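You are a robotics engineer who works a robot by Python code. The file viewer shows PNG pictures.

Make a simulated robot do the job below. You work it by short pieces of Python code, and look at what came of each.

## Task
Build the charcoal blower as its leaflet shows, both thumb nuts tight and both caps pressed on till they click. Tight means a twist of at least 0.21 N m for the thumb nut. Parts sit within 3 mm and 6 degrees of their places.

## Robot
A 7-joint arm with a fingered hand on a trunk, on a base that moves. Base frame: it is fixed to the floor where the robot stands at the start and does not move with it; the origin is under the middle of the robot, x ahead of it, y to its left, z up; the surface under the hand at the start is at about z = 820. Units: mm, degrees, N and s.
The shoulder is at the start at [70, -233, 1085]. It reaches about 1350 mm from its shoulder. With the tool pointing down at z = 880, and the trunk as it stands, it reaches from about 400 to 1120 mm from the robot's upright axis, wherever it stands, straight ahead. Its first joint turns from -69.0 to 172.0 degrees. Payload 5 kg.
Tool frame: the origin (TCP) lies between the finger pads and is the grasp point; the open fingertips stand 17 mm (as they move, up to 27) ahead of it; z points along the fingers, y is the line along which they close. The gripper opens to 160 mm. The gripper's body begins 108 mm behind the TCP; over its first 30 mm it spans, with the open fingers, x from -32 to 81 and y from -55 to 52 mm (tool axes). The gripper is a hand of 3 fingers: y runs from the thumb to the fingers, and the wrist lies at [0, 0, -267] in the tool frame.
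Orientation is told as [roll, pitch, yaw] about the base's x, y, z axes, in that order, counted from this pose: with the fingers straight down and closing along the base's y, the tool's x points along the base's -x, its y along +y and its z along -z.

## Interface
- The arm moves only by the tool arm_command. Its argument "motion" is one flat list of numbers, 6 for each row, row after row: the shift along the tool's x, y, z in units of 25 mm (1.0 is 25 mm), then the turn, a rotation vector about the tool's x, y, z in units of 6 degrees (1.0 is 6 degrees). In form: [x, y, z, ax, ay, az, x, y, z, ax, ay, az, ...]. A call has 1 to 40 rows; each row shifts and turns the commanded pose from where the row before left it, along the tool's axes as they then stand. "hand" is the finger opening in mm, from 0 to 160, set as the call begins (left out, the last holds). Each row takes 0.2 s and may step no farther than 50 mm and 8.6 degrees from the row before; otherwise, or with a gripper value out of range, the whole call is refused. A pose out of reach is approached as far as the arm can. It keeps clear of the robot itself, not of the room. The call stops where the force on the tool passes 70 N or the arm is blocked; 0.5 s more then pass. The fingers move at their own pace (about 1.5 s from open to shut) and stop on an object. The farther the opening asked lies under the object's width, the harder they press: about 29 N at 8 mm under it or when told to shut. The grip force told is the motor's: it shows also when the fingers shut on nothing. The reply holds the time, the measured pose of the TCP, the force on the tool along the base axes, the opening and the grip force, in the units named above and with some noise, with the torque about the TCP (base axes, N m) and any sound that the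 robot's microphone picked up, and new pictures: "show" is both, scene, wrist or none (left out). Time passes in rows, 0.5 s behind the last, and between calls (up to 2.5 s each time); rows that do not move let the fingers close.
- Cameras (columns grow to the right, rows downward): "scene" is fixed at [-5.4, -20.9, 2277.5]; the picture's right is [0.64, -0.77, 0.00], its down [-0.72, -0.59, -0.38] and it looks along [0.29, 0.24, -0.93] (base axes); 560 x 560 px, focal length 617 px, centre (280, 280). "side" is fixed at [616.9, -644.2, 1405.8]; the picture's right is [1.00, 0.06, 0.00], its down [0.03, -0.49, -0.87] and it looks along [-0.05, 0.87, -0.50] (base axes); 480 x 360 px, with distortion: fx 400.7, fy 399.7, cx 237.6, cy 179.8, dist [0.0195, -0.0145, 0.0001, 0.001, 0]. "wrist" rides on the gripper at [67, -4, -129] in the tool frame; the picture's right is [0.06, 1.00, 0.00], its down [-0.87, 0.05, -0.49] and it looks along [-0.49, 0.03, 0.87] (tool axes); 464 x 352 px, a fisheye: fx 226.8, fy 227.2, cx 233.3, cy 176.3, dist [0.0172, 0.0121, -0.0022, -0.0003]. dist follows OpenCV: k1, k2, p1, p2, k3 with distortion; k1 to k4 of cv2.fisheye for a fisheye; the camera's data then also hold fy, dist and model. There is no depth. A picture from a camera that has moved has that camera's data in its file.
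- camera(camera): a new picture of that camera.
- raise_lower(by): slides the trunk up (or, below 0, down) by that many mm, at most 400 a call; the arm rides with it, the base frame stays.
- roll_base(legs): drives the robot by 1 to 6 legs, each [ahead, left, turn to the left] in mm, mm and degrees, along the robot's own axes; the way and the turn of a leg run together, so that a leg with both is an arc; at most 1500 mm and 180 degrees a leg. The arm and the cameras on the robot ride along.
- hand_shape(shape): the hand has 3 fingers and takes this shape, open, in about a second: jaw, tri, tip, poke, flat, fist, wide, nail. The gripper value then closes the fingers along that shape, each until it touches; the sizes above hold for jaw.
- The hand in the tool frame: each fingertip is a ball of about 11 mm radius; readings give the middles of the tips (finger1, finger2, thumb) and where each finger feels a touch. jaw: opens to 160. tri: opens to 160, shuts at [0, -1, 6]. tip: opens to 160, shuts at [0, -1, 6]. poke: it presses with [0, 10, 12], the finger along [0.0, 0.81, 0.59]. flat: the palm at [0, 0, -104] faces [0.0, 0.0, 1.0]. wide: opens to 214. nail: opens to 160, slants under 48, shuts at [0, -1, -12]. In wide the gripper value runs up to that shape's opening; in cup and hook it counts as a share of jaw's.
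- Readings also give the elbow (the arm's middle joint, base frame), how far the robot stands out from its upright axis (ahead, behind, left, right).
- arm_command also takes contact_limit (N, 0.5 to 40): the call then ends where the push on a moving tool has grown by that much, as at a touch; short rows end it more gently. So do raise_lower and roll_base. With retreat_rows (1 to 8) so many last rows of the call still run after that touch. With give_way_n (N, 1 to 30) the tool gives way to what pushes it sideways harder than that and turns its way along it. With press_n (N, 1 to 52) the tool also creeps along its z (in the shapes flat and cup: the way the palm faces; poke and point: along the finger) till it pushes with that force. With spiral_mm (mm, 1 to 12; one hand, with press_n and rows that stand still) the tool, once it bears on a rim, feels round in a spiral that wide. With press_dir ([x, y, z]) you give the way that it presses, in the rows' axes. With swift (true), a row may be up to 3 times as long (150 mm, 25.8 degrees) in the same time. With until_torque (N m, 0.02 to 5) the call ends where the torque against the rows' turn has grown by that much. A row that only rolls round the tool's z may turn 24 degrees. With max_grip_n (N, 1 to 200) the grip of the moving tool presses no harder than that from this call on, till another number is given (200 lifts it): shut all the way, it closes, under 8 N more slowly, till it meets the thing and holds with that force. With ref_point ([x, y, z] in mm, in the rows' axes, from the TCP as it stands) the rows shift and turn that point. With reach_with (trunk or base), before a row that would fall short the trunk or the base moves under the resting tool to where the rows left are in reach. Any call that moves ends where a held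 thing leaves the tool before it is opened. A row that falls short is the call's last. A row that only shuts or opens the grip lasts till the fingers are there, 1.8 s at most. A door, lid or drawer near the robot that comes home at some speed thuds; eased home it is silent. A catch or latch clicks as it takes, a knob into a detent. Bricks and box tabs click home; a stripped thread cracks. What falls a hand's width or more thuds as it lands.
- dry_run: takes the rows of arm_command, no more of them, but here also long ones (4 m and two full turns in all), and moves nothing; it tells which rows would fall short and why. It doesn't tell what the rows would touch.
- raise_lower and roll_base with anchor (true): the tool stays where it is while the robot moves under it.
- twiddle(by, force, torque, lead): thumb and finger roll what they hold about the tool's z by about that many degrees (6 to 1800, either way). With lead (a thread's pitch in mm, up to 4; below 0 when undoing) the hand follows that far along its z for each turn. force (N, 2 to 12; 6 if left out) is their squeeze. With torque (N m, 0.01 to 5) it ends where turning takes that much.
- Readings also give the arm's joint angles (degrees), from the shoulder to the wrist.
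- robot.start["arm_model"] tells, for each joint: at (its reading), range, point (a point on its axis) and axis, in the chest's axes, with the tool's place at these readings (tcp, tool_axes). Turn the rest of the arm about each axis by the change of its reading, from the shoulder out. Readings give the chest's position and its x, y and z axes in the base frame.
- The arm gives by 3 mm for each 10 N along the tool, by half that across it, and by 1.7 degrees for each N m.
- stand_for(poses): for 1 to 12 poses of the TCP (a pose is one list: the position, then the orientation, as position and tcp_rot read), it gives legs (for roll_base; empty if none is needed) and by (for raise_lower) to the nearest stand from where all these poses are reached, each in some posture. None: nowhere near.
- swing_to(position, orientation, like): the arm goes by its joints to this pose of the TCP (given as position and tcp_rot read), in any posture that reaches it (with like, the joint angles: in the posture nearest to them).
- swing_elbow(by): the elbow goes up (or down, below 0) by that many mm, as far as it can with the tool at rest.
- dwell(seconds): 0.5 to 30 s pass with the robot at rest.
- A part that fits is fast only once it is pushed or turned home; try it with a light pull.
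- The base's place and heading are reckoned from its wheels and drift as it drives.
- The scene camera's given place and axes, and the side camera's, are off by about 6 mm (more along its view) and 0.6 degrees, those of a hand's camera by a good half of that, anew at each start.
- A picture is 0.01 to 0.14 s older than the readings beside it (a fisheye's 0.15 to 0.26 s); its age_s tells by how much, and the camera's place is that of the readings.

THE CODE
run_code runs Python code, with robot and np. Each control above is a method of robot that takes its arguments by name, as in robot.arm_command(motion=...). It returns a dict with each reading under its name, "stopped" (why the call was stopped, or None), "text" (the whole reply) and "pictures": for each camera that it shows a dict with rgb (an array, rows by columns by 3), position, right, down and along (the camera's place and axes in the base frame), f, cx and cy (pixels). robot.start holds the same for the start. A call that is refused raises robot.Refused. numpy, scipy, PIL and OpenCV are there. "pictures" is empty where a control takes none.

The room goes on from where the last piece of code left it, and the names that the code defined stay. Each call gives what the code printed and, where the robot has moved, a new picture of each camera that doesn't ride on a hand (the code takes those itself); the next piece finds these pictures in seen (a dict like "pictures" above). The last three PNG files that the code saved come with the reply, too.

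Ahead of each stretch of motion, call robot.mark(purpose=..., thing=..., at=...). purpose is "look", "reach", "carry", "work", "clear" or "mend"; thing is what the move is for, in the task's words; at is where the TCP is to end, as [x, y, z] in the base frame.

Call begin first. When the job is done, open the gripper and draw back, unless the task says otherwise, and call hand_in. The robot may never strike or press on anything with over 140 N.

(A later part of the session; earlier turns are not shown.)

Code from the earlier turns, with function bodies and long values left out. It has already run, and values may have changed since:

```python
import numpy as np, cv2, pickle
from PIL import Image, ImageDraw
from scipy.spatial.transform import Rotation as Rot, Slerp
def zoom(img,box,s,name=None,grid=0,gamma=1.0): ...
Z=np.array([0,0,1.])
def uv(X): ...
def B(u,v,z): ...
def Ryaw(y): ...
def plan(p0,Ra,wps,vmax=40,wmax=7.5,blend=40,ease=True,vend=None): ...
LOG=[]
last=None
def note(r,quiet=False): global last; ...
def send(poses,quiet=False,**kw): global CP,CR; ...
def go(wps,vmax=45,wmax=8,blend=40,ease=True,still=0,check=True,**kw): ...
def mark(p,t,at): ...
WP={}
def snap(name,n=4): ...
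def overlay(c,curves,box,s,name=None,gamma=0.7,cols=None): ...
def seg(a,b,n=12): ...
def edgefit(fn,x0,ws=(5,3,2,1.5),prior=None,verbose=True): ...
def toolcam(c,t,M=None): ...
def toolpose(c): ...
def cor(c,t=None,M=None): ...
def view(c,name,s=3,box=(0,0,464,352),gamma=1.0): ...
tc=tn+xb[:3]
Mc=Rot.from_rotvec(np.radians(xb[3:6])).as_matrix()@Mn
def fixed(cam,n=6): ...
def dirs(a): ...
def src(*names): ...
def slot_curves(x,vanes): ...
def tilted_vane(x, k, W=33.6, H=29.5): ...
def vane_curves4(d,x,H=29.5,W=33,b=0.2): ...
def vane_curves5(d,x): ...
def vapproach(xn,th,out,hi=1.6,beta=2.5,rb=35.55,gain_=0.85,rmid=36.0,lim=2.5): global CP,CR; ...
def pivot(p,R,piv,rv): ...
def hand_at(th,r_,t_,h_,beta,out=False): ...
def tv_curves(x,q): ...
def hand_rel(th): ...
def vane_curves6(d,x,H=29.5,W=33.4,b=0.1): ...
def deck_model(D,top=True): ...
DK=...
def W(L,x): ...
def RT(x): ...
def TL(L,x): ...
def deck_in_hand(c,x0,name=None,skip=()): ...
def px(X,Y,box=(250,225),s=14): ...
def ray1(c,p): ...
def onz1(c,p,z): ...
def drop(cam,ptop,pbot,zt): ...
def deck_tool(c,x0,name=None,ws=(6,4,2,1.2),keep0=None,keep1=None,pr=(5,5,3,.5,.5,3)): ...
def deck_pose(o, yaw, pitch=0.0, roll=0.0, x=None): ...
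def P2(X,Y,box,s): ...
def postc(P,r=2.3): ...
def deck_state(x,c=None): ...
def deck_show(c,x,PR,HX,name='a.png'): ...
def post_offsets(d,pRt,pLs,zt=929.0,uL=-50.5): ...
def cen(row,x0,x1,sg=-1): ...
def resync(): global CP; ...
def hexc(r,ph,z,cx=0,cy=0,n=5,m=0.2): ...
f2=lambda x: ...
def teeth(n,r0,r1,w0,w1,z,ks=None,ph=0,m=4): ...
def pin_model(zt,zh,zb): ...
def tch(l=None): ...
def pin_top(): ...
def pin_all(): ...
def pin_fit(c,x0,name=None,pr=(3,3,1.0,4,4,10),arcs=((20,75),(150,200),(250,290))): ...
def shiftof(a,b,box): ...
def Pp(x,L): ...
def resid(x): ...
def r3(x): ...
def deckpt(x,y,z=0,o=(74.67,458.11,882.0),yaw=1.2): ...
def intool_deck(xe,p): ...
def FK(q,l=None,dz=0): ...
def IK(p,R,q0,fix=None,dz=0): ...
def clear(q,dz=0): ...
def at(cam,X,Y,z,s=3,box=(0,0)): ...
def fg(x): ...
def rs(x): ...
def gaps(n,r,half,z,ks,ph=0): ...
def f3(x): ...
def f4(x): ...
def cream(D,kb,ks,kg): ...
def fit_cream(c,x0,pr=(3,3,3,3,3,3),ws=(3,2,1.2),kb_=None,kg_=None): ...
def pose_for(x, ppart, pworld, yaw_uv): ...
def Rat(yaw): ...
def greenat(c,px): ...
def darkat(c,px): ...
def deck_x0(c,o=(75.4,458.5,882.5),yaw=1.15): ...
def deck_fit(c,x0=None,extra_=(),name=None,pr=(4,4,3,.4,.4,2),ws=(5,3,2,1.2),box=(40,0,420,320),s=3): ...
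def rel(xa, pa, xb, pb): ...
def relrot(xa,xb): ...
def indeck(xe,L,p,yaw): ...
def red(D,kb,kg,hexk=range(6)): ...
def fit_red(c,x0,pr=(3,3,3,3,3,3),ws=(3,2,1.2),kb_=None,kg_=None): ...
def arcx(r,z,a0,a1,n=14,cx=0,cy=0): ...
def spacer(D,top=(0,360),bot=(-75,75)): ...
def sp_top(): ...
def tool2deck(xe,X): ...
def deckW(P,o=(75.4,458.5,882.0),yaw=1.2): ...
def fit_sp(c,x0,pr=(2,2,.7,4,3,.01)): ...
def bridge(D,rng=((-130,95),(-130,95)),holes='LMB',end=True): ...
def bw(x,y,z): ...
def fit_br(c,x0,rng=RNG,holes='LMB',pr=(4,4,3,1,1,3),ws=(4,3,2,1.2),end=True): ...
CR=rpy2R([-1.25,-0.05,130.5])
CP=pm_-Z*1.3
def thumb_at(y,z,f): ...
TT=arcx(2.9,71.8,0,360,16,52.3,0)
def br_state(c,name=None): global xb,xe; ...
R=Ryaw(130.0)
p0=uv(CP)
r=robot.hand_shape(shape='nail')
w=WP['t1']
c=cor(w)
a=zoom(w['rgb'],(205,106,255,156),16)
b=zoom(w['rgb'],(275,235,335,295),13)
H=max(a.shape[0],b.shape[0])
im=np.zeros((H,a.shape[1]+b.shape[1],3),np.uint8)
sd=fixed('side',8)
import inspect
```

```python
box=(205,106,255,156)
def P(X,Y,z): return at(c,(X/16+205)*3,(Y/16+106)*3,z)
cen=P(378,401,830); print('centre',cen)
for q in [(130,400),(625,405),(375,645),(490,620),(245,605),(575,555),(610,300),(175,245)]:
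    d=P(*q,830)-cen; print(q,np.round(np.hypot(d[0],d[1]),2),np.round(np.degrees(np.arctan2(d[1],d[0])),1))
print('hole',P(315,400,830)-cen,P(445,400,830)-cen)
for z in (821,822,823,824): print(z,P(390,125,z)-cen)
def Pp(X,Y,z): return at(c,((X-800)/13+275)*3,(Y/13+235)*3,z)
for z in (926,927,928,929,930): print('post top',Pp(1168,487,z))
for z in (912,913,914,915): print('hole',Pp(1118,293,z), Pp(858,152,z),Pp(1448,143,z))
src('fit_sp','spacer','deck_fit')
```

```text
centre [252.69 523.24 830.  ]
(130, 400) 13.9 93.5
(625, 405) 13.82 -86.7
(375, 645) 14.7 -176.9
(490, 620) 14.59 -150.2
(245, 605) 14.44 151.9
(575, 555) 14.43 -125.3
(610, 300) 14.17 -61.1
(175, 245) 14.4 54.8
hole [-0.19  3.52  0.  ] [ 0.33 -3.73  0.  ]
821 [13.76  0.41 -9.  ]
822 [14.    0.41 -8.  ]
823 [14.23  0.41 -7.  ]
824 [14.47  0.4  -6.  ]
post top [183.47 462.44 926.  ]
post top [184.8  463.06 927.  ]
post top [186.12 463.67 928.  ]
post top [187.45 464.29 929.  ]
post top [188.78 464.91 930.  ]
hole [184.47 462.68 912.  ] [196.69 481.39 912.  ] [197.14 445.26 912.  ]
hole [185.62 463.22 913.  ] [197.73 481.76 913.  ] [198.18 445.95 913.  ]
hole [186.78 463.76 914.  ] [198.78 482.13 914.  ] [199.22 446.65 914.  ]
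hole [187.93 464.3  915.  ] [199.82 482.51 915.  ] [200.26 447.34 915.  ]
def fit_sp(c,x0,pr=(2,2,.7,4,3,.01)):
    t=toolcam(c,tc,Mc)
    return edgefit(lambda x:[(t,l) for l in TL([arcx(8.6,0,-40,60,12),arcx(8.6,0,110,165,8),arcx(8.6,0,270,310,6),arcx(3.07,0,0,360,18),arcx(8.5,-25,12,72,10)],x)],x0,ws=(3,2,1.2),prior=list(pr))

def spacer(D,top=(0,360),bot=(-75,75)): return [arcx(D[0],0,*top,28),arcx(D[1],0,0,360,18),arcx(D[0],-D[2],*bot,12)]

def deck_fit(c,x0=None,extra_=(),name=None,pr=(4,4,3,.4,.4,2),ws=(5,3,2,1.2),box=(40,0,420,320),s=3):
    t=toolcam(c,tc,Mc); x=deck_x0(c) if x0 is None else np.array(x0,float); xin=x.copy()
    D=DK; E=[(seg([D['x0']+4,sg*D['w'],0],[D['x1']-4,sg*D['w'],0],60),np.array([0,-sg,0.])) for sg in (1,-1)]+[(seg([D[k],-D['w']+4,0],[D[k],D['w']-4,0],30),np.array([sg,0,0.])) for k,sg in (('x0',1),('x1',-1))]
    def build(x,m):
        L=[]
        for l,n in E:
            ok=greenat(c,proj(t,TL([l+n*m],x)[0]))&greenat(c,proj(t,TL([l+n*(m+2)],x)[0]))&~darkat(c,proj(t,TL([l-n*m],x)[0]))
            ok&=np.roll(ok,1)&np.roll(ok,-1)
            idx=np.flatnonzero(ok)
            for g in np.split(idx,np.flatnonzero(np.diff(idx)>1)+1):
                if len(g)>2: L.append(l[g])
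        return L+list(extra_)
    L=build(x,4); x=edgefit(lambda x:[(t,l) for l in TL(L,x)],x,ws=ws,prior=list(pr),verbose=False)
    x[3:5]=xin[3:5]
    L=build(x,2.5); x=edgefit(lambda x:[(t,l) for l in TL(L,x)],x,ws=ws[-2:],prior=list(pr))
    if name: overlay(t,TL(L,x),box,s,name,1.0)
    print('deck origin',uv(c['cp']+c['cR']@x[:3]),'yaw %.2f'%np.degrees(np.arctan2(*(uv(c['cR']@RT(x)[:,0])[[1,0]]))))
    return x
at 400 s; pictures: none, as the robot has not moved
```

```python
for i,l in enumerate(LOG):
    if l.get('shape')=='nail':
        print(i,l['t'],np.round(uv(l['position']),1),l['tcp_rot'],'F',l['contact_force'],'w',l['grip_width'],'g',l['grasp_force'],l['fingertips'],l.get('touch'),l['stopped'])
```

```text
15 29.6 [-409.3  369.9  915.4] [0.0, -0.2, 139.9] F [0.1, -0.5, 0.1] w 159.7 g 0.1 [[15.1, 84.9, 9.0], [-15.5, 85.3, 7.9], [-0.1, -90.6, 6.2]] None None
16 32.9 [-411.4  371.6  889.1] [0.1, -0.1, 141.9] F [0.2, 0.9, 0.1] w 13.3 g 0.0 [[15.2, 14.8, -13.2], [-14.8, 15.1, -12.5], [-0.2, -18.0, -15.6]] None None
132 244.9 [373.7 394.4 880.2] [-0.1, 0.1, 130.7] F [0.0, -1.1, -0.8] w 159.9 g 0.0 [[15.0, 90.2, 7.1], [-15.7, 89.6, 7.4], [0.2, -89.4, 6.3]] None None
133 247.2 [375.  392.1 847.7] [0.2, -0.1, 134.4] F [-0.4, -0.2, 0.0] w 46.9 g 0.0 [[15.3, 31.5, -11.6], [-15.3, 31.3, -13.1], [0.0, -36.9, -7.9]] None None
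134 249.9 [376.3 392.  818.9] [0.2, -0.1, 134.4] F [0.3, -0.2, -0.9] w 39.7 g 0.1 [[15.0, 32.1, -12.0], [-15.3, 31.8, -11.4], [0.6, -33.3, -13.1]] None stopped in row 10: the force on the tool changed by as much as was asked; the commanded pose now lies on the row's line, as far along as the tool got
135 252.6 [375.5 393.  818. ] [0.1, -0.1, 134.4] F [-0.6, 0.3, 1.4] w 22.3 g 7.0 [[14.9, 21.1, -11.7], [-14.9, 20.8, -11.5], [0.4, -24.0, -14.5]] [[10.5, 13.1, -6.3], [-12.2, 12.8, -10.0], [-1.1, -16.2, -9.3]] None
136 253.9 [376.5 392.3 830.6] [0.2, -0.1, 134.4] F [0.5, 0.1, 1.1] w 9.3 g 0.1 [[14.9, 13.4, -11.0], [-15.1, 14.5, -11.4], [-0.2, -18.0, -12.6]] [[6.5, 10.9, -8.4], [-9.4, 7.6, -3.2], [1.3, -7.7, -8.1]] stopped in row 5: the held thing left the tool; the commanded pose is now the measured one
137 254.4 [376.5 392.2 830.7] [0.2, -0.1, 134.4] F [-0.3, 0.0, 0.2] w 7.9 g 6.3 [[14.9, 10.9, -12.1], [-15.1, 13.9, -12.5], [-0.2, -17.9, -13.7]] [[7.6, 7.2, -7.4], [-8.5, 7.5, -3.1], [1.4, -8.9, -7.1]] None
138 256.1 [375.1 391.6 829.2] [3.1, 0.0, 134.3] F [-0.1, 0.7, 0.3] w 18.2 g 0.0 [[15.7, 19.9, -11.3], [-15.6, 19.8, -10.9], [0.2, -21.7, -13.7]] None None
139 257.5 [376.3 393.4 828. ] [3.1, 0.0, 134.5] F [-0.1, 0.2, 3.5] w 18.9 g 0.1 [[15.7, 19.9, -11.3], [-15.6, 19.8, -10.9], [-0.2, -20.8, -12.6]] [None, None, [-0.3, -15.1, -1.2]] stopped in row 5: the force on the tool changed by as much as was asked; the commanded pose now lies on the row's line, as far along as the tool got
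140 258.4 [375.4 391.5 827.5] [0.0, 0.2, 134.5] F [-0.9, -0.3, 4.8] w 19.0 g 0.0 [[15.7, 19.9, -11.3], [-15.6, 19.8, -10.9], [-0.2, -20.8, -12.6]] [[9.2, 14.5, -1.4], None, [0.8, -12.9, -1.2]] None
141 259.5 [375.6 391.3 826. ] [0.1, 0.1, 134.5] F [0.5, 0.6, 2.2] w 13.3 g 4.6 [[15.3, 15.1, -11.5], [-15.3, 16.6, -12.5], [-0.2, -19.2, -14.3]] [[13.8, 7.9, -2.6], [-14.5, 11.1, -0.7], [1.3, -9.5, -10.2]] None
142 260.6 [376.5 390.6 832.2] [-0.3, 0.1, 134.6] F [-0.4, 0.2, 0.7] w 9.3 g 2.9 [[15.0, 13.2, -12.7], [-14.0, 15.4, -11.9], [-0.1, -17.5, -14.3]] [None, [-9.1, 7.1, -2.7], [-3.0, -7.9, -5.9]] None
143 262.4 [376.6 391.3 828.3] [-0.3, 0.1, 134.6] F [0.1, -0.1, 0.6] w 18.4 g 0.1 [[15.2, 19.4, -11.4], [-15.2, 20.1, -11.0], [-0.1, -22.4, -13.7]] [None, [-10.0, 15.3, -0.6], None] None
144 263.5 [374.9 391.9 825.7] [-0.4, 0.2, 134.5] F [-0.1, 0.0, 5.6] w 19.9 g 0.0 [[15.2, 19.4, -11.4], [-15.4, 21.2, -12.5], [0.1, -21.9, -14.0]] [None, [-8.6, 17.2, -1.6], [0.4, -12.0, -3.7]] None
145 264.6 [374.9 391.5 825.2] [-0.1, 0.1, 134.4] F [-0.6, -0.2, 5.6] w 12.8 g 28.1 [[14.7, 16.0, -12.0], [-15.5, 15.9, -11.7], [0.3, -18.0, -15.2]] [[13.8, 10.6, -2.4], [-14.5, 8.4, -1.5], [-0.6, -11.0, -9.1]] None
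146 265.7 [376.7 392.4 830.6] [-0.2, 0.1, 134.4] F [-0.4, 0.1, -0.8] w 9.0 g 27.7 [[15.2, 13.0, -13.2], [-14.6, 11.8, -11.6], [-0.7, -16.5, -16.0]] [[8.9, 4.1, -4.0], [-8.6, 6.1, -3.6], [-3.4, -7.7, -7.4]] None
147 267.0 [377.  391.5 850.6] [-0.2, 0.1, 134.4] F [0.3, -0.5, 0.2] w 6.4 g 27.8 [[15.4, 11.3, -11.5], [-14.1, 13.2, -11.8], [0.0, -15.7, -15.4]] [[8.6, 5.5, -3.2], [-9.4, 6.6, -2.5], [-3.6, -8.1, -6.8]] None
148 269.0 [377.  391.4 850.5] [-0.2, 0.1, 134.4] F [0.0, -0.8, -0.2] w 6.4 g 28.2 [[15.4, 11.3, -11.5], [-14.1, 13.2, -11.8], [0.0, -15.7, -15.4]] [[9.2, 4.8, -3.1], [-8.3, 6.3, -3.4], [-3.3, -8.2, -6.1]] None
149 273.7 [ 22.6 458.7 924. ] [0.1, 0.0, 134.5] F [0.3, -0.6, -0.5] w 6.4 g 28.1 [[15.4, 11.3, -11.5], [-14.1, 13.2, -11.8], [0.0, -15.7, -15.4]] [[8.5, 5.1, -3.5], [-9.4, 6.7, -3.0], [-2.3, -8.1, -6.8]] None
150 274.9 [ 23.9 460.7 914.2] [0.1, 0.0, 134.4] F [-1.1, 0.0, -1.1] w 6.4 g 27.4 [[15.4, 11.3, -11.5], [-14.1, 13.2, -11.8], [0.0, -15.7, -15.4]] [[9.0, 5.0, -3.4], [-9.1, 7.2, -3.1], [-1.9, -7.9, -7.0]] None
151 277.9 [ 24.7 459.5 896.6] [0.1, 0.0, 134.4] F [-1.1, 0.7, -0.1] w 6.4 g 28.3 [[15.4, 11.3, -11.5], [-14.1, 13.2, -11.8], [0.0, -15.7, -15.4]] [[8.7, 5.1, -3.9], [-9.2, 6.8, -3.1], [-1.2, -8.2, -6.8]] stopped in row 12: the force on the tool changed by as much as was asked; the commanded pose now lies on the row's line, as far along as the tool got
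152 278.6 [ 23.8 459.7 894.5] [0.1, -0.1, 134.5] F [0.2, -0.3, 6.0] w 6.4 g 28.2 [[15.4, 11.3, -11.5], [-14.1, 13.2, -11.8], [0.0, -15.7, -15.4]] [[9.4, 4.6, -3.2], [-9.0, 6.6, -2.4], [-1.0, -8.0, -6.9]] None
153 281.6 [ 24.1 459.7 966.6] [0.1, 0.0, 134.4] F [-0.6, -0.2, 0.2] w 42.5 g 0.1 [[15.1, 33.0, -12.4], [-14.4, 32.2, -12.2], [-0.2, -34.2, -13.2]] None None
154 286.3 [-205.1  869.8  895.5] [0.1, 0.1, 40.2] F [-0.5, 0.3, 0.2] w 42.5 g 0.0 [[15.1, 33.0, -12.4], [-14.4, 32.2, -12.2], [-0.2, -34.2, -13.2]] None None
155 288.0 [-266.7  868.8  865.8] [0.0, 0.2, 35.0] F [0.2, -0.3, -0.3] w 42.5 g 0.0 [[15.1, 33.0, -12.4], [-14.4, 32.2, -12.2], [-0.2, -34.2, -13.2]] None None
156 289.4 [-270.2  869.5  832.4] [2.7, 0.2, 39.7] F [0.1, 0.0, -0.2] w 40.7 g 0.0 [[14.3, 31.7, -12.4], [-14.6, 30.9, -12.4], [-0.2, -31.8, -13.6]] None None
157 291.3 [-269.8  868.9  828.4] [2.7, 0.2, 39.7] F [0.8, 0.6, 1.2] w 40.7 g 0.1 [[14.3, 31.7, -12.4], [-14.6, 30.9, -12.4], [-0.2, -31.8, -13.6]] [None, None, [0.1, -32.9, -1.9]] stopped in row 7: the force on the tool changed by as much as was asked; the commanded pose now lies on the row's line, as far along as the tool got
158 293.6 [-270.   869.6  825.6] [2.5, 0.3, 39.7] F [-1.2, 0.1, 3.8] w 21.8 g 25.7 [[14.2, 19.6, -12.0], [-14.5, 19.9, -13.5], [0.1, -23.9, -14.0]] [[10.2, 13.9, -5.4], [-13.1, 12.9, -13.3], [-1.6, -16.8, -8.4]] None
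159 295.1 [-270.8  870.4  848.6] [2.6, 0.1, 39.8] F [1.3, -0.4, -0.6] w 21.0 g 25.8 [[14.2, 19.6, -12.0], [-14.5, 19.9, -13.5], [0.1, -23.9, -14.0]] [[9.7, 14.3, -4.7], [-13.7, 13.7, -12.8], [-1.3, -16.0, -8.3]] None
160 301.0 [ 77.4 459.4 934. ] [2.3, 0.4, 124.7] F [0.2, -0.2, -1.1] w 20.6 g 26.4 [[14.2, 19.6, -12.0], [-14.1, 19.8, -12.2], [0.1, -23.9, -14.0]] [[10.0, 13.1, -4.2], [-12.9, 13.1, -11.8], [-2.1, -15.8, -9.2]] None
161 304.6 [ 77.4 458.9 894. ] [1.9, 0.3, 124.7] F [0.2, 0.7, -1.5] w 20.9 g 26.1 [[14.2, 19.6, -12.0], [-14.1, 19.8, -12.2], [0.1, -23.9, -14.0]] [[9.6, 13.1, -6.3], [-13.6, 12.7, -11.7], [-1.3, -16.1, -9.8]] stopped in row 15: the force on the tool changed by as much as was asked; the commanded pose now lies on the row's line, as far along as the tool got
162 307.7 [ 76.8 460.2 977.3] [0.5, -0.1, 125.8] F [0.0, -0.3, -0.5] w 47.3 g 0.1 [[14.9, 32.7, -12.2], [-14.6, 34.1, -12.4], [-0.1, -34.9, -12.5]] None None
202 400.2 [252.  518.  904.3] [0.1, -0.1, 130.1] F [-0.1, 0.5, 0.2] w 159.5 g 0.0 [[14.7, 88.9, 6.3], [-14.8, 88.9, 7.1], [0.3, -90.0, 6.8]] None None
at 400 s; pictures: none, as the robot has not moved
```

```python
R=Ryaw(130.0)@Rot.from_rotvec(np.radians([-2.5,0,0])).as_matrix()
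tg=B(252.0,526.2,816)
mark('reach','thumb nut',B(252.0,526.2,819))
r=go([(B(252.0,526.2,830),R)],vmax=14,still=1,hand=42)
r=go([(tg,R)],vmax=2,ease=False,contact_limit=2.5)
resync(); tch()
w=snap('t2',6); view(w,'wr.png',s=6,box=(130,80,350,260))
print(uv(CP))
```

```text
t=403.1 uv=[250.91 525.04 830.7 ] rot=[2.5, -0.2, 130.2] F=[0.3, 0.8, -0.3] T=[-0.01, -0.02, 0.04] w=38.6 g=0.0 stop=None
   tips [[15.8, 29.6, -10.5], [-14.5, 30.6, -11.4], [0.4, -32.7, -13.3]] J [96.8, 58.5, -122.1, 111.9, -65.8, -4.8, -46.3] ["joints allow a turn about the tool's z of: [220.0, -130.0]"]
   meas-cmd [-1.09 -1.16  0.7 ] [0.15 0.13 0.2 ]
t=405.1 uv=[252.  524.8 819.3] rot=[2.3, -0.2, 130.3] F=[0.1, 0.1, -0.1] T=[0.0, -0.03, 0.01] w=41.2 g=0.0 stop=stopped in row 7: the force on the tool changed by as much as was asked; the commanded pose now lies on the row's line, as far along as the tool got
   tips [[14.4, 31.6, -11.0], [-15.0, 31.0, -11.9], [0.2, -33.6, -12.6]] J [95.7, 58.4, -122.1, 111.3, -65.1, -5.4, -46.7] ['touch: [-, -, [0.7, -33.4, -1.3]]', "joints allow a turn about the tool's z of: [220.0, -130.0]", "stopped in row 7: the force on the tool changed by as much as was asked; the commanded pose now lies on the row's line, as far along as the tool got"]
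   meas-cmd [ 0.  -1.4  3.3] [ 0.28 -0.02  0.3 ]
 | - | - | at [0.7, -33.4, -1.3] d[0.5, 0.2, 11.3] r11.3 el87
[252.  526.2 819.9]
at 405 s; pictures: scene, side, wr.png
```

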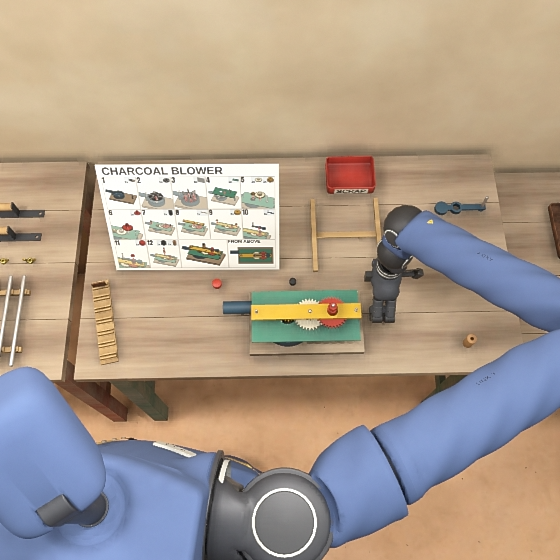

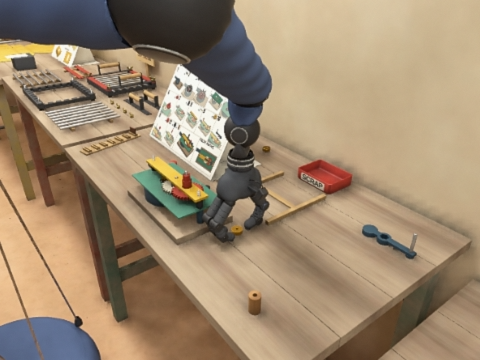

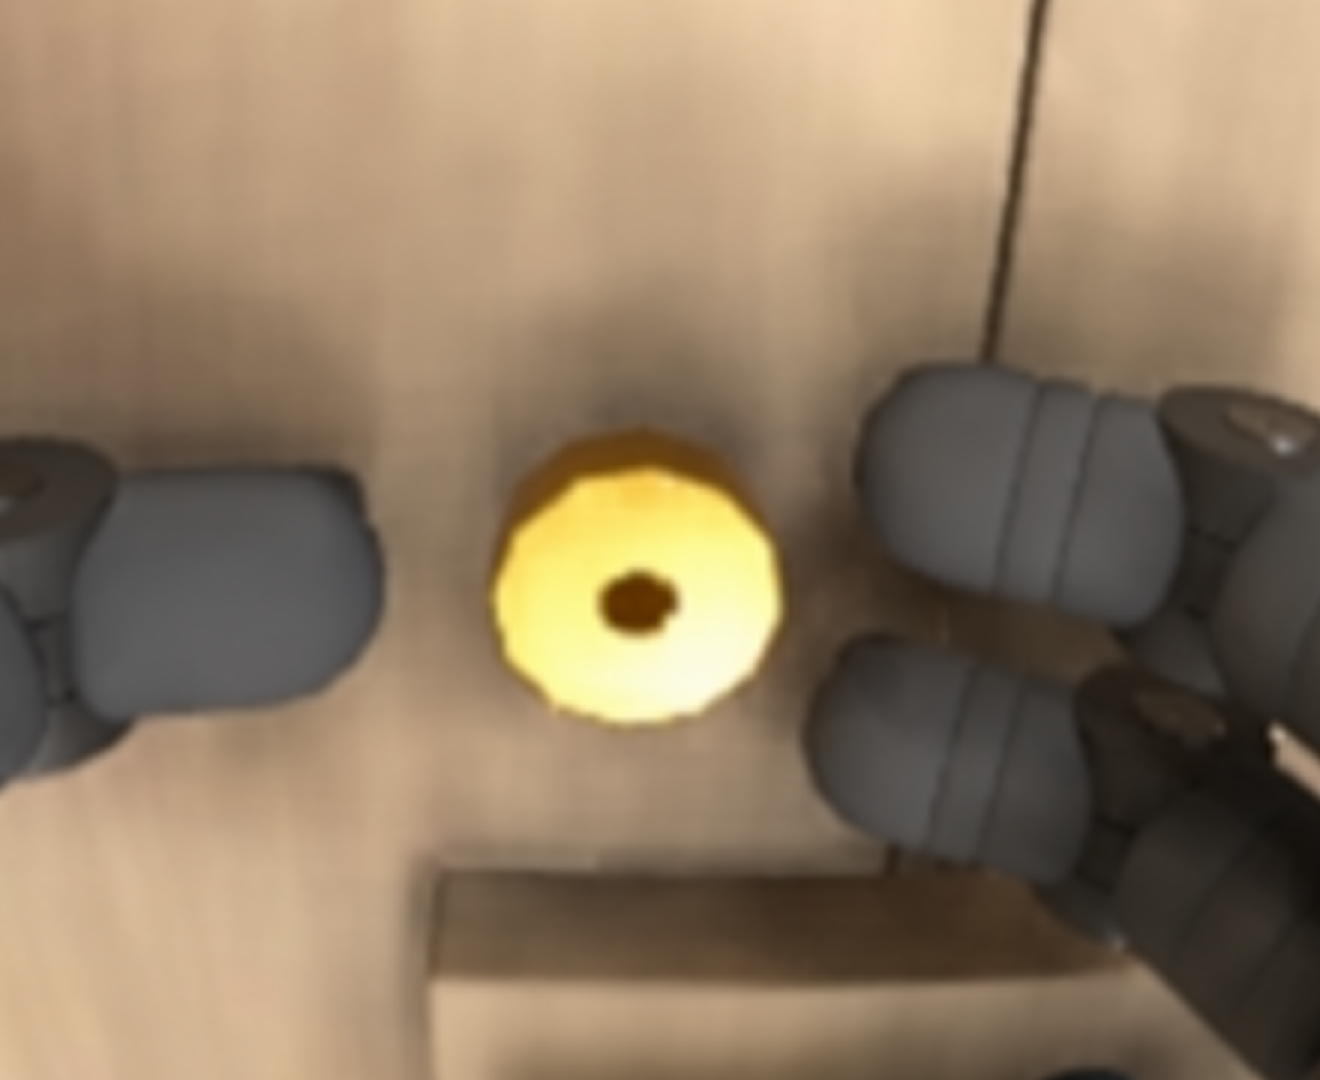

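```python
def poly12(r,z,ks,m=0.2,n=3):
    out=[]
    for k in ks:
        a,b=np.radians(30*k),np.radians(30*k+30)
        p=np.array([r*np.cos(a),r*np.sin(a),z]); q=np.array([r*np.cos(b),r*np.sin(b),z])
        out.append(seg(p+(q-p)*m,q+(p-q)*m,n))
    return out
w=WP['t2']; t=toolcam(w,tc,Mc)
x0=np.array([0.7,1.5,-9,2.5,0,-2.3,9.0,3.5])
fn=lambda x:[(t,l) for l in TL(poly12(14.5,0,range(12))+poly12(14.5,-x[6],(-2,-1,0,1))+[arcx(x[7],0,0,360,18)],x)]
x=edgefit(fn,x0,ws=(4,2.5,1.5,1.2),prior=[3,3,3,.3,.3,10,2,.5]); print(x)
overlay(t,[l for _,l in fn(x)],(195,135,280,215),12,'z.png',1.0)
xn=x.copy()
p,Rm=toolpose(w); print('nut top (measured pose)',uv(p+Rm@x[:3]))
```

```text
fit [-3.8   3.98 -5.77  2.48 -0.29  0.92  9.76  3.14] sd [0.25 0.05 0.43 0.28 0.51 1.09 0.31 0.06] n 74 med|r| 0.15
[-3.8   3.98 -5.77  2.48 -0.29  0.92  9.76  3.14]
nut top (measured pose) [248.48 523.35 826.43]
at 405 s; pictures: z.png
```

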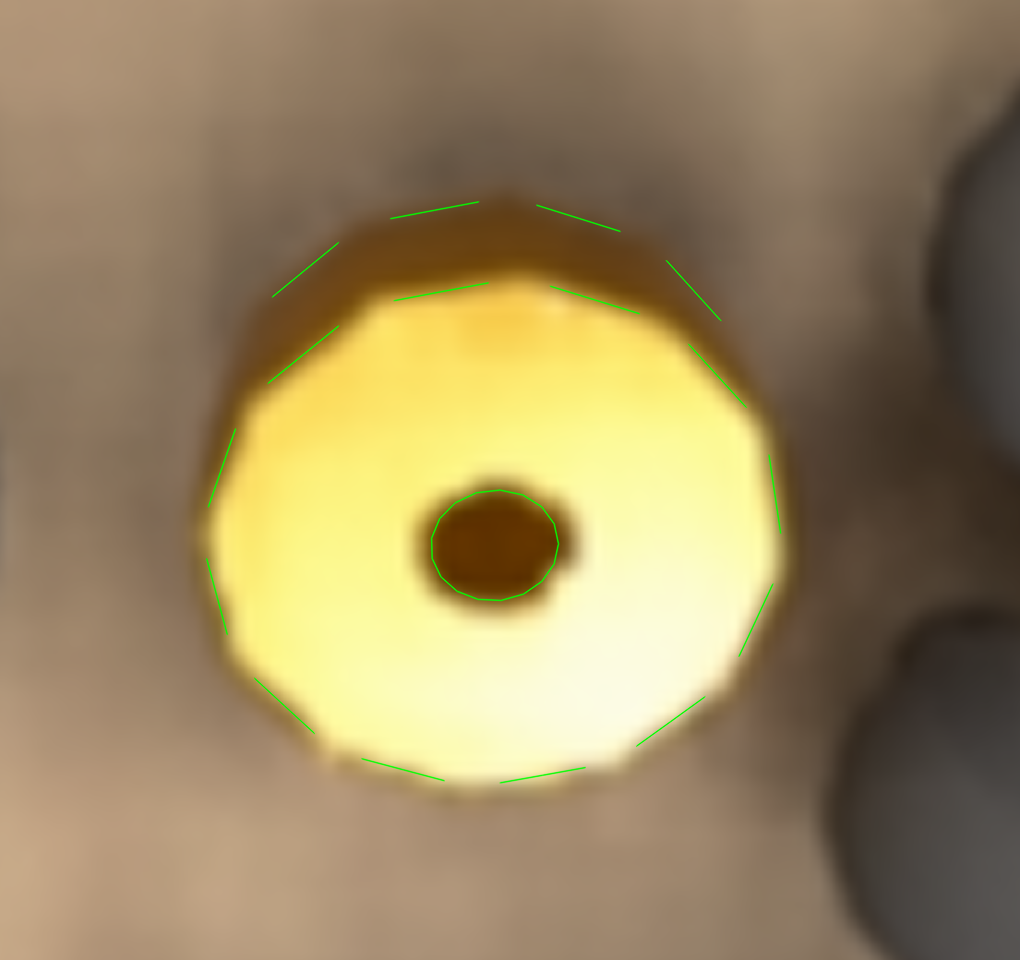

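```python
mark('reach','thumb nut',CP)
r=send([(CP,CR)]*6,hand=0,max_grip_n=16,press_n=3); resync(); tch()
w=snap('t3',4)
def fit_nut(w,x0,pr=(3,3,1.5,4,4,15),H=9.5,ks=(-1,0,5,6,4,7,-2,1),name=None):
    t=toolcam(w,tc,Mc)
    fn=lambda x:[(t,l) for l in TL(poly12(14.0,0,ks)+poly12(14.0,-H,(-1,0))+[arcx(3.05,0,0,360,18)],x)]
    x=edgefit(fn,np.array(x0[:6],float),ws=(4,2.5,1.5,1.2),prior=list(pr))
    if name: overlay(t,[l for _,l in fn(x)],(185,130,285,220),11,name,1.0)
    return x
xn=fit_nut(w,[-0.5,1.5,-10,2.5,0,0],name='z.png')
```

```text
t=408.2 uv=[252.29 524.04 819.  ] rot=[2.4, -0.2, 130.1] F=[0.7, 0.2, 2.6] T=[0.01, 0.0, -0.02] w=14.5 g=16.3 stop=None
   tips [[14.7, 16.3, -11.6], [-15.7, 15.0, -11.9], [-0.3, -20.8, -13.9]] J [95.5, 58.3, -122.1, 111.2, -65.0, -5.4, -46.8] ['mean force: [0.03, 0.04, 3.66]', 'touch: [[9.9, 10.1, -13.3], [-9.0, 9.1, -13.0], [-1.2, -11.7, -12.9]]', "joints allow a turn about the tool's z of: [220.0, -130.0]"]
   meas-cmd [ 0.29 -2.16 -0.9 ] [0.22 0.05 0.1 ]
 | at [9.9, 10.1, -13.3] d[-4.8, -6.2, -1.7] r8.0 el-12 | at [-9.0, 9.1, -13.0] d[6.7, -5.9, -1.1] r9.0 el-7 | at [-1.2, -11.7, -12.9] d[-0.9, 9.1, 1.0] r9.2 el6
fit [ -1.44   2.68 -10.54   2.81  -1.23  -2.61] sd [0.23 0.07 0.44 1.2  0.62 1.65] n 50 med|r| 0.11
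at 408 s; pictures: scene, side, z.png
```

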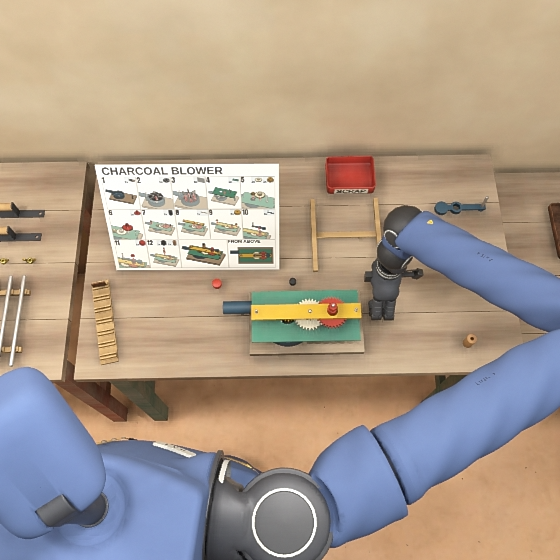

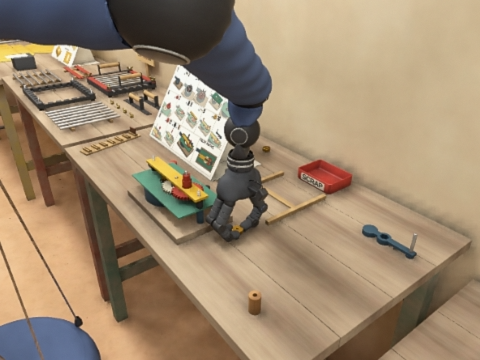

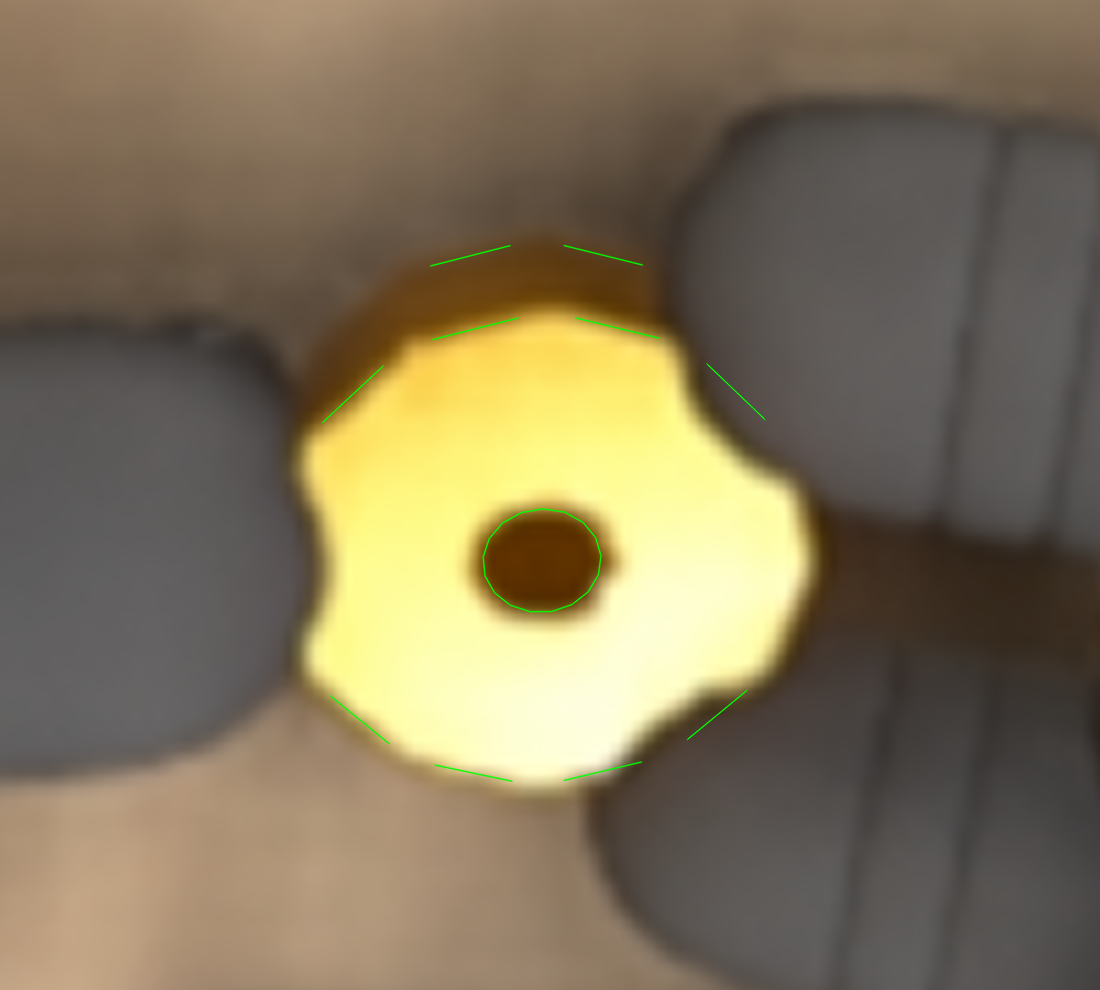

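```python
mark('carry','thumb nut',B(185,466,958))
ps=plan(CP,CR,[(B(252,526.2,845),CR)],vmax=8)
r=send(ps); tch()
assert last['grip_width']>12
r=go([(B(250,524,915),R),(B(222,498,962),R),(B(185.0,466.0,958),R)],vmax=35,blend=30,still=3); tch()
w=snap('t4',6); view(w,'wr.png',s=5,box=(110,20,360,270))
xn=fit_nut(w,xn,ks=(-1,0,5,6,4,-2),name='z.png')
```

```text
t=410.1 uv=[251.32 523.81 843.4 ] rot=[2.4, -0.2, 130.1] F=[0.0, 0.0, -0.2] T=[-0.01, -0.02, 0.0] w=14.1 g=15.8 stop=None
   tips [[14.7, 16.3, -11.6], [-15.7, 15.0, -11.9], [-0.3, -20.8, -13.9]] J [97.2, 59.0, -121.0, 112.4, -67.2, -4.4, -46.1] ['touch: [[10.1, 9.6, -11.5], [-8.6, 9.8, -12.3], [-1.0, -11.4, -12.5]]', "joints allow a turn about the tool's z of: [220.0, -130.0]"]
   meas-cmd [-0.68 -2.39 -1.6 ] [0.22 0.05 0.1 ]
 | at [10.1, 9.6, -11.5] d[-4.6, -6.7, 0.1] r8.1 el1 | at [-8.6, 9.8, -12.3] d[7.1, -5.2, -0.4] r8.8 el-3 | at [-1.0, -11.4, -12.5] d[-0.7, 9.4, 1.4] r9.5 el8
t=412.2 uv=[185.9  465.35 956.  ] rot=[2.4, -0.1, 130.2] F=[-0.3, -0.2, -1.0] T=[0.04, 0.02, 0.03] w=14.1 g=15.4 stop=None
   tips [[14.7, 16.3, -11.6], [-15.7, 15.0, -11.9], [-0.3, -20.8, -13.9]] J [106.3, 60.1, -117.7, 127.9, -75.9, 0.1, -31.7] ['mean force: [-0.09, -0.06, -0.19]', 'touch: [[9.8, 10.2, -11.8], [-8.5, 10.3, -11.9], [-1.2, -11.6, -13.1]]', "joints allow a turn about the tool's z of: [200.0, -140.0]"]
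   meas-cmd [ 0.9  -0.65 -2.  ] [ 0.14 -0.01  0.2 ]
 | at [9.8, 10.2, -11.8] d[-4.9, -6.1, -0.2] r7.8 el-1 | at [-8.5, 10.3, -11.9] d[7.2, -4.7, 0.0] r8.6 el0 | at [-1.2, -11.6, -13.1] d[-0.9, 9.2, 0.8] r9.3 el5
fit [ -0.52   2.65 -11.93   1.51  -1.28  -1.41] sd [0.26 0.07 0.48 1.58 0.63 1.81] n 46 med|r| 0.10
at 412 s; pictures: scene, side, wr.png, z.png
```

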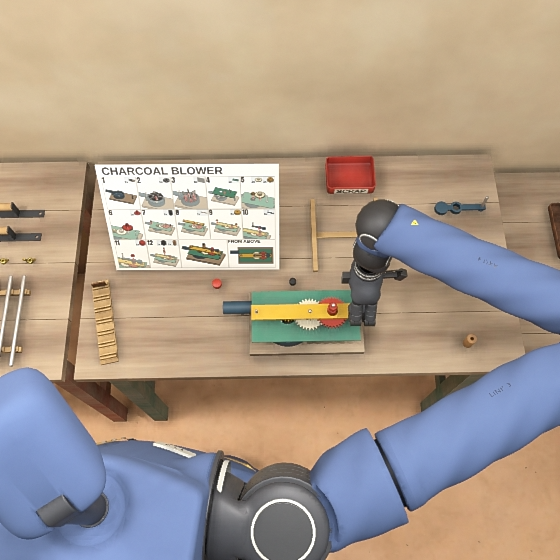

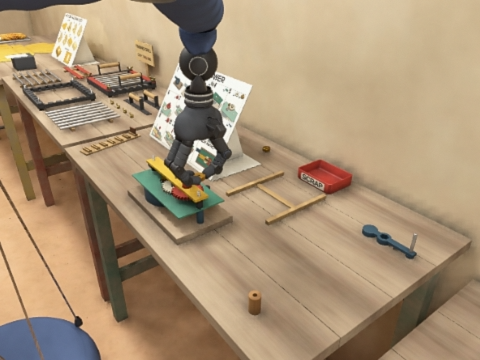

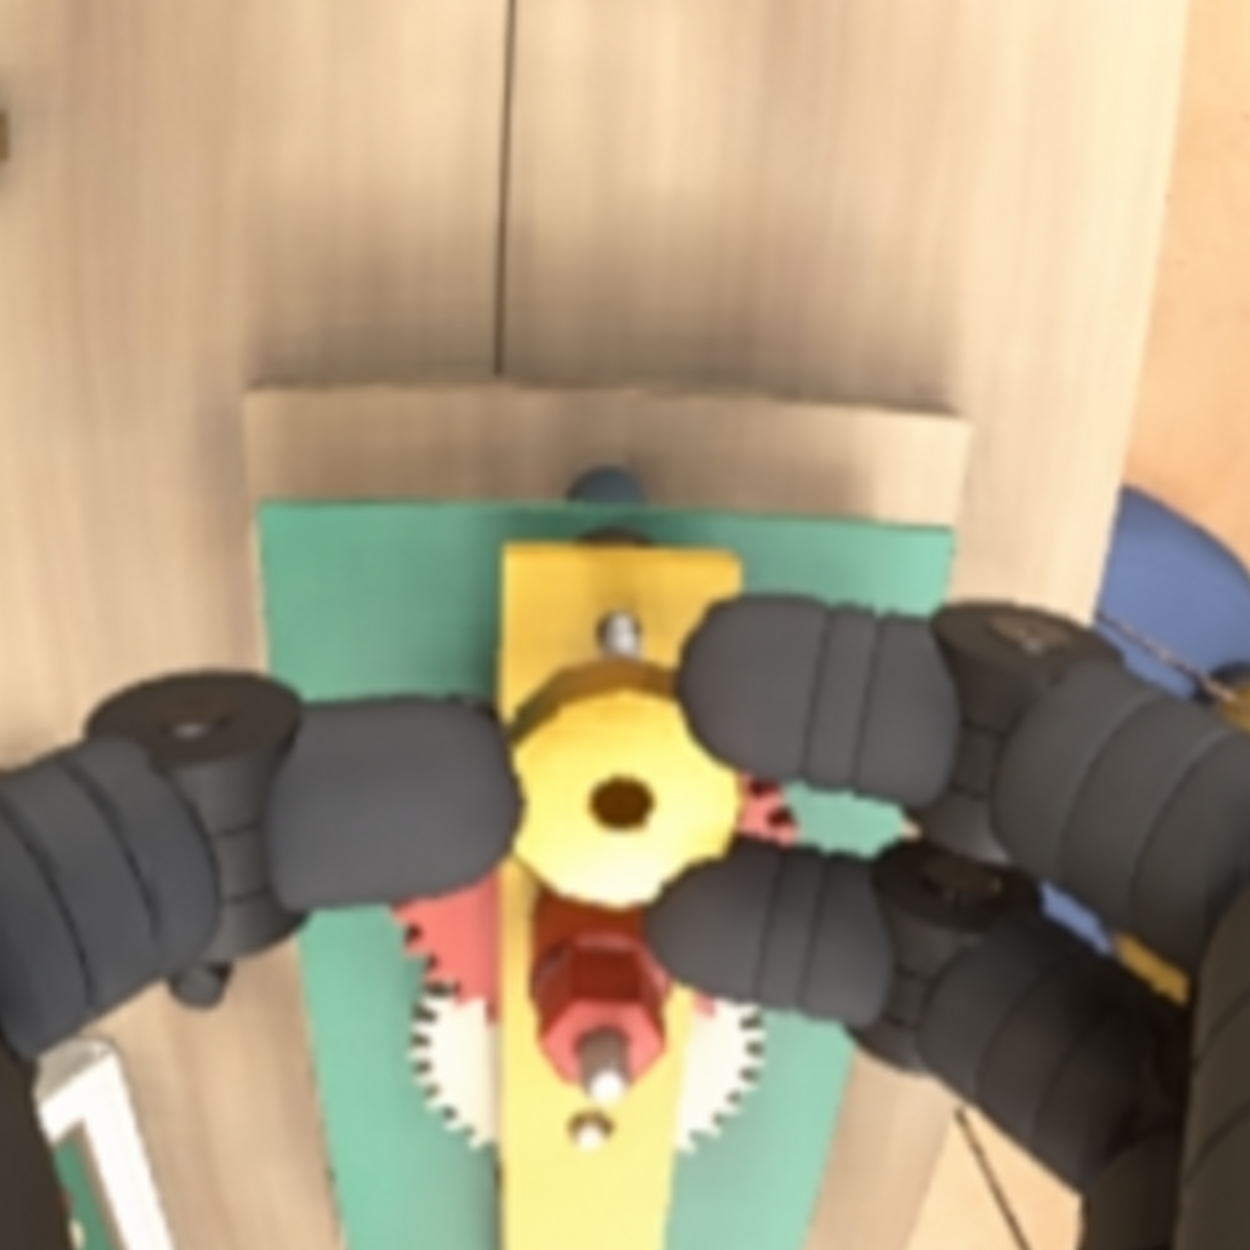

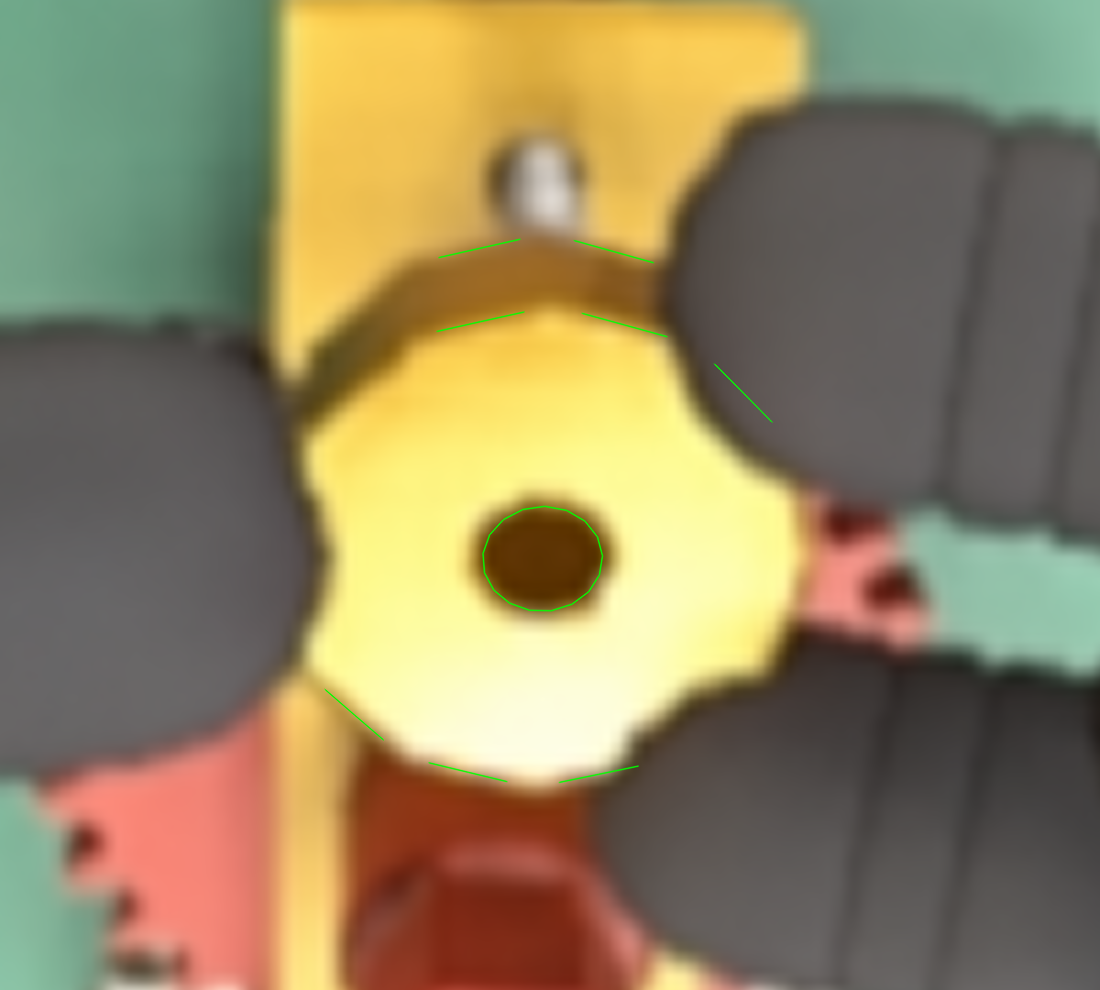

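```python
print(DK, 'TT',np.round(np.mean(TT,axis=0),1) if not isinstance(TT,list) else [np.round(np.mean(l,axis=0),1) for l in TT])
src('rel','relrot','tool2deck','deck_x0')
TTc=arcx(2.9,71.8,0,360,16,52.3,0)
xe=deck_fit(w,None,[TTc],None,pr=(4,4,3,.1,.1,2))
t=toolcam(w,tc,Mc)
PR=np.array([107.4,-0.7,46.0])
L=[arcx(3,z,0,360,24,PR[0],PR[1]) for z in (31.4,46)]+[TTc,np.array([[121.5,18,31.4],[121.5,-18,31.4]])]+[seg([60,s*18,31.4],[121.5,s*18,31.4],10) for s in (1,-1)]+[seg([DK['x1'],-DK['w'],0],[DK['x1'],DK['w'],0],30)]
overlay(t,TL(L,xe),(185,110,285,250),9,'z.png',1.0)
print('nut top in deck',tool2deck(xe,xn[:3]), relrot(xn,xe) )
```

```text
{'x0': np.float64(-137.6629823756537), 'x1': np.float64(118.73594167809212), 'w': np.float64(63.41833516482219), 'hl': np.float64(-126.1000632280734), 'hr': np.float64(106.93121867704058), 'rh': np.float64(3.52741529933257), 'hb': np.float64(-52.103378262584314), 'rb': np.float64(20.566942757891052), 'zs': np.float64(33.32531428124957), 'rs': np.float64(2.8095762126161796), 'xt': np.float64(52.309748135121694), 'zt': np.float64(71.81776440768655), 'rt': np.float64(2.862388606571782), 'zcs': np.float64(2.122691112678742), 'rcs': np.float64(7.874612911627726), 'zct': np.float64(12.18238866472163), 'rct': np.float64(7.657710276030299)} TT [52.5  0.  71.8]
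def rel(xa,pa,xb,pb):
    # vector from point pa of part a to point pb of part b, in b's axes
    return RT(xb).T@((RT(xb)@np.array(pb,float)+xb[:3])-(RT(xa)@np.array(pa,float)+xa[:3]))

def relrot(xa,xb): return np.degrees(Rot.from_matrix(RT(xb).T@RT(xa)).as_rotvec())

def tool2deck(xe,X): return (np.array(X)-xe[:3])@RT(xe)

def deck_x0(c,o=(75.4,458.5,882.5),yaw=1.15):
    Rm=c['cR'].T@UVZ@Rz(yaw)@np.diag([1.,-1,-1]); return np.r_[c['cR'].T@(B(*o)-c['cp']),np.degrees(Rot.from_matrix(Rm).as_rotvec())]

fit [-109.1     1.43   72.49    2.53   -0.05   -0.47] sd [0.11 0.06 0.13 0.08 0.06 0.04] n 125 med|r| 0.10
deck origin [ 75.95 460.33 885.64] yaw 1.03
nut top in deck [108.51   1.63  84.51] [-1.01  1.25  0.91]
at 412 s; pictures: z.png
```

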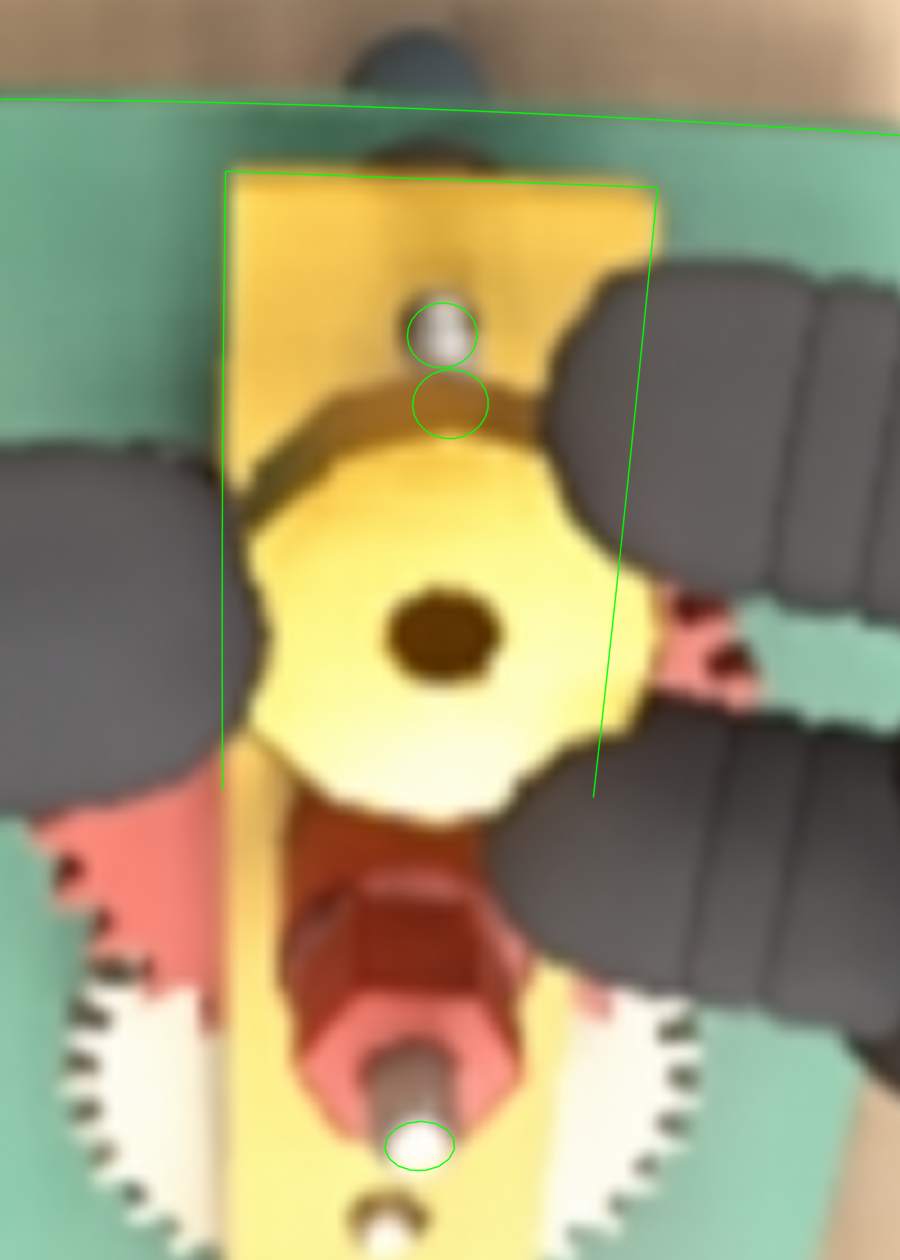

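```python
xn1=np.array([-0.25,2.62,-12.35,2.4,-0.3,-1.5])
PR=np.array([107.6,-0.6,46.0])
def nut_off(w,xn,P,extras=(TTc,),name=None):
    xe=deck_fit(w,None,list(extras),None,pr=(4,4,4,.1,.1,2))
    q=tool2deck(xe,RT(xn)@np.array([0,0,-9.5])+xn[:3]); print('nut bottom - post top',np.round(q-P,2)); return xe,q-P
q=tool2deck(xe,RT(xn1)@np.array([0,0,-9.5])+xn1[:3])-PR; print(q)
e,n=dirs(1.1)
tg=CP-e*q[0]-n*q[1]-Z*(q[2]-3.0)
mark('carry','thumb nut',tg)
r=go([(tg,R)],vmax=9,still=3); tch()
w=snap('t5',6); xe,q=nut_off(w,xn1,PR)
t=toolcam(w,tc,Mc); overlay(t,TL(L,xe)+TL(poly12(14.0,0,range(12))+[arcx(3.05,0,0,360,18)],xn1),(165,110,305,250),8,'z.png',1.0)
```

```text
[ 1.13  2.25 29.43]
t=414.0 uv=[182.71 463.05 929.5 ] rot=[2.4, -0.1, 130.2] F=[-0.3, 1.5, -0.3] T=[-0.01, 0.0, -0.03] w=13.9 g=15.9 stop=None
   tips [[14.5, 16.1, -12.3], [-15.7, 15.0, -11.9], [-0.3, -20.8, -13.9]] J [103.7, 59.8, -118.2, 127.2, -74.3, -2.3, -32.2] ['mean force: [0.02, 0.36, -0.86]', 'touch: [[9.9, 10.1, -11.8], [-9.5, 10.9, -12.6], [-1.2, -11.8, -12.9]]', "joints allow a turn about the tool's z of: [200.0, -140.0]"]
   meas-cmd [-1.2  -0.68 -2.07] [ 0.14 -0.01  0.2 ]
 | at [9.9, 10.1, -11.8] d[-4.6, -6.0, 0.5] r7.6 el4 | at [-9.5, 10.9, -12.6] d[6.2, -4.1, -0.7] r7.5 el-5 | at [-1.2, -11.8, -12.9] d[-0.9, 9.0, 1.0] r9.1 el6
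fit [-106.86    0.34   46.01    2.79    0.14   -0.44] sd [0.11 0.05 0.11 0.08 0.07 0.04] n 123 med|r| 0.11
deck origin [ 77.08 460.33 885.62] yaw 1.01
nut bottom - post top [-0.93  0.26  2.66]
at 414 s; pictures: scene, side, z.png
```

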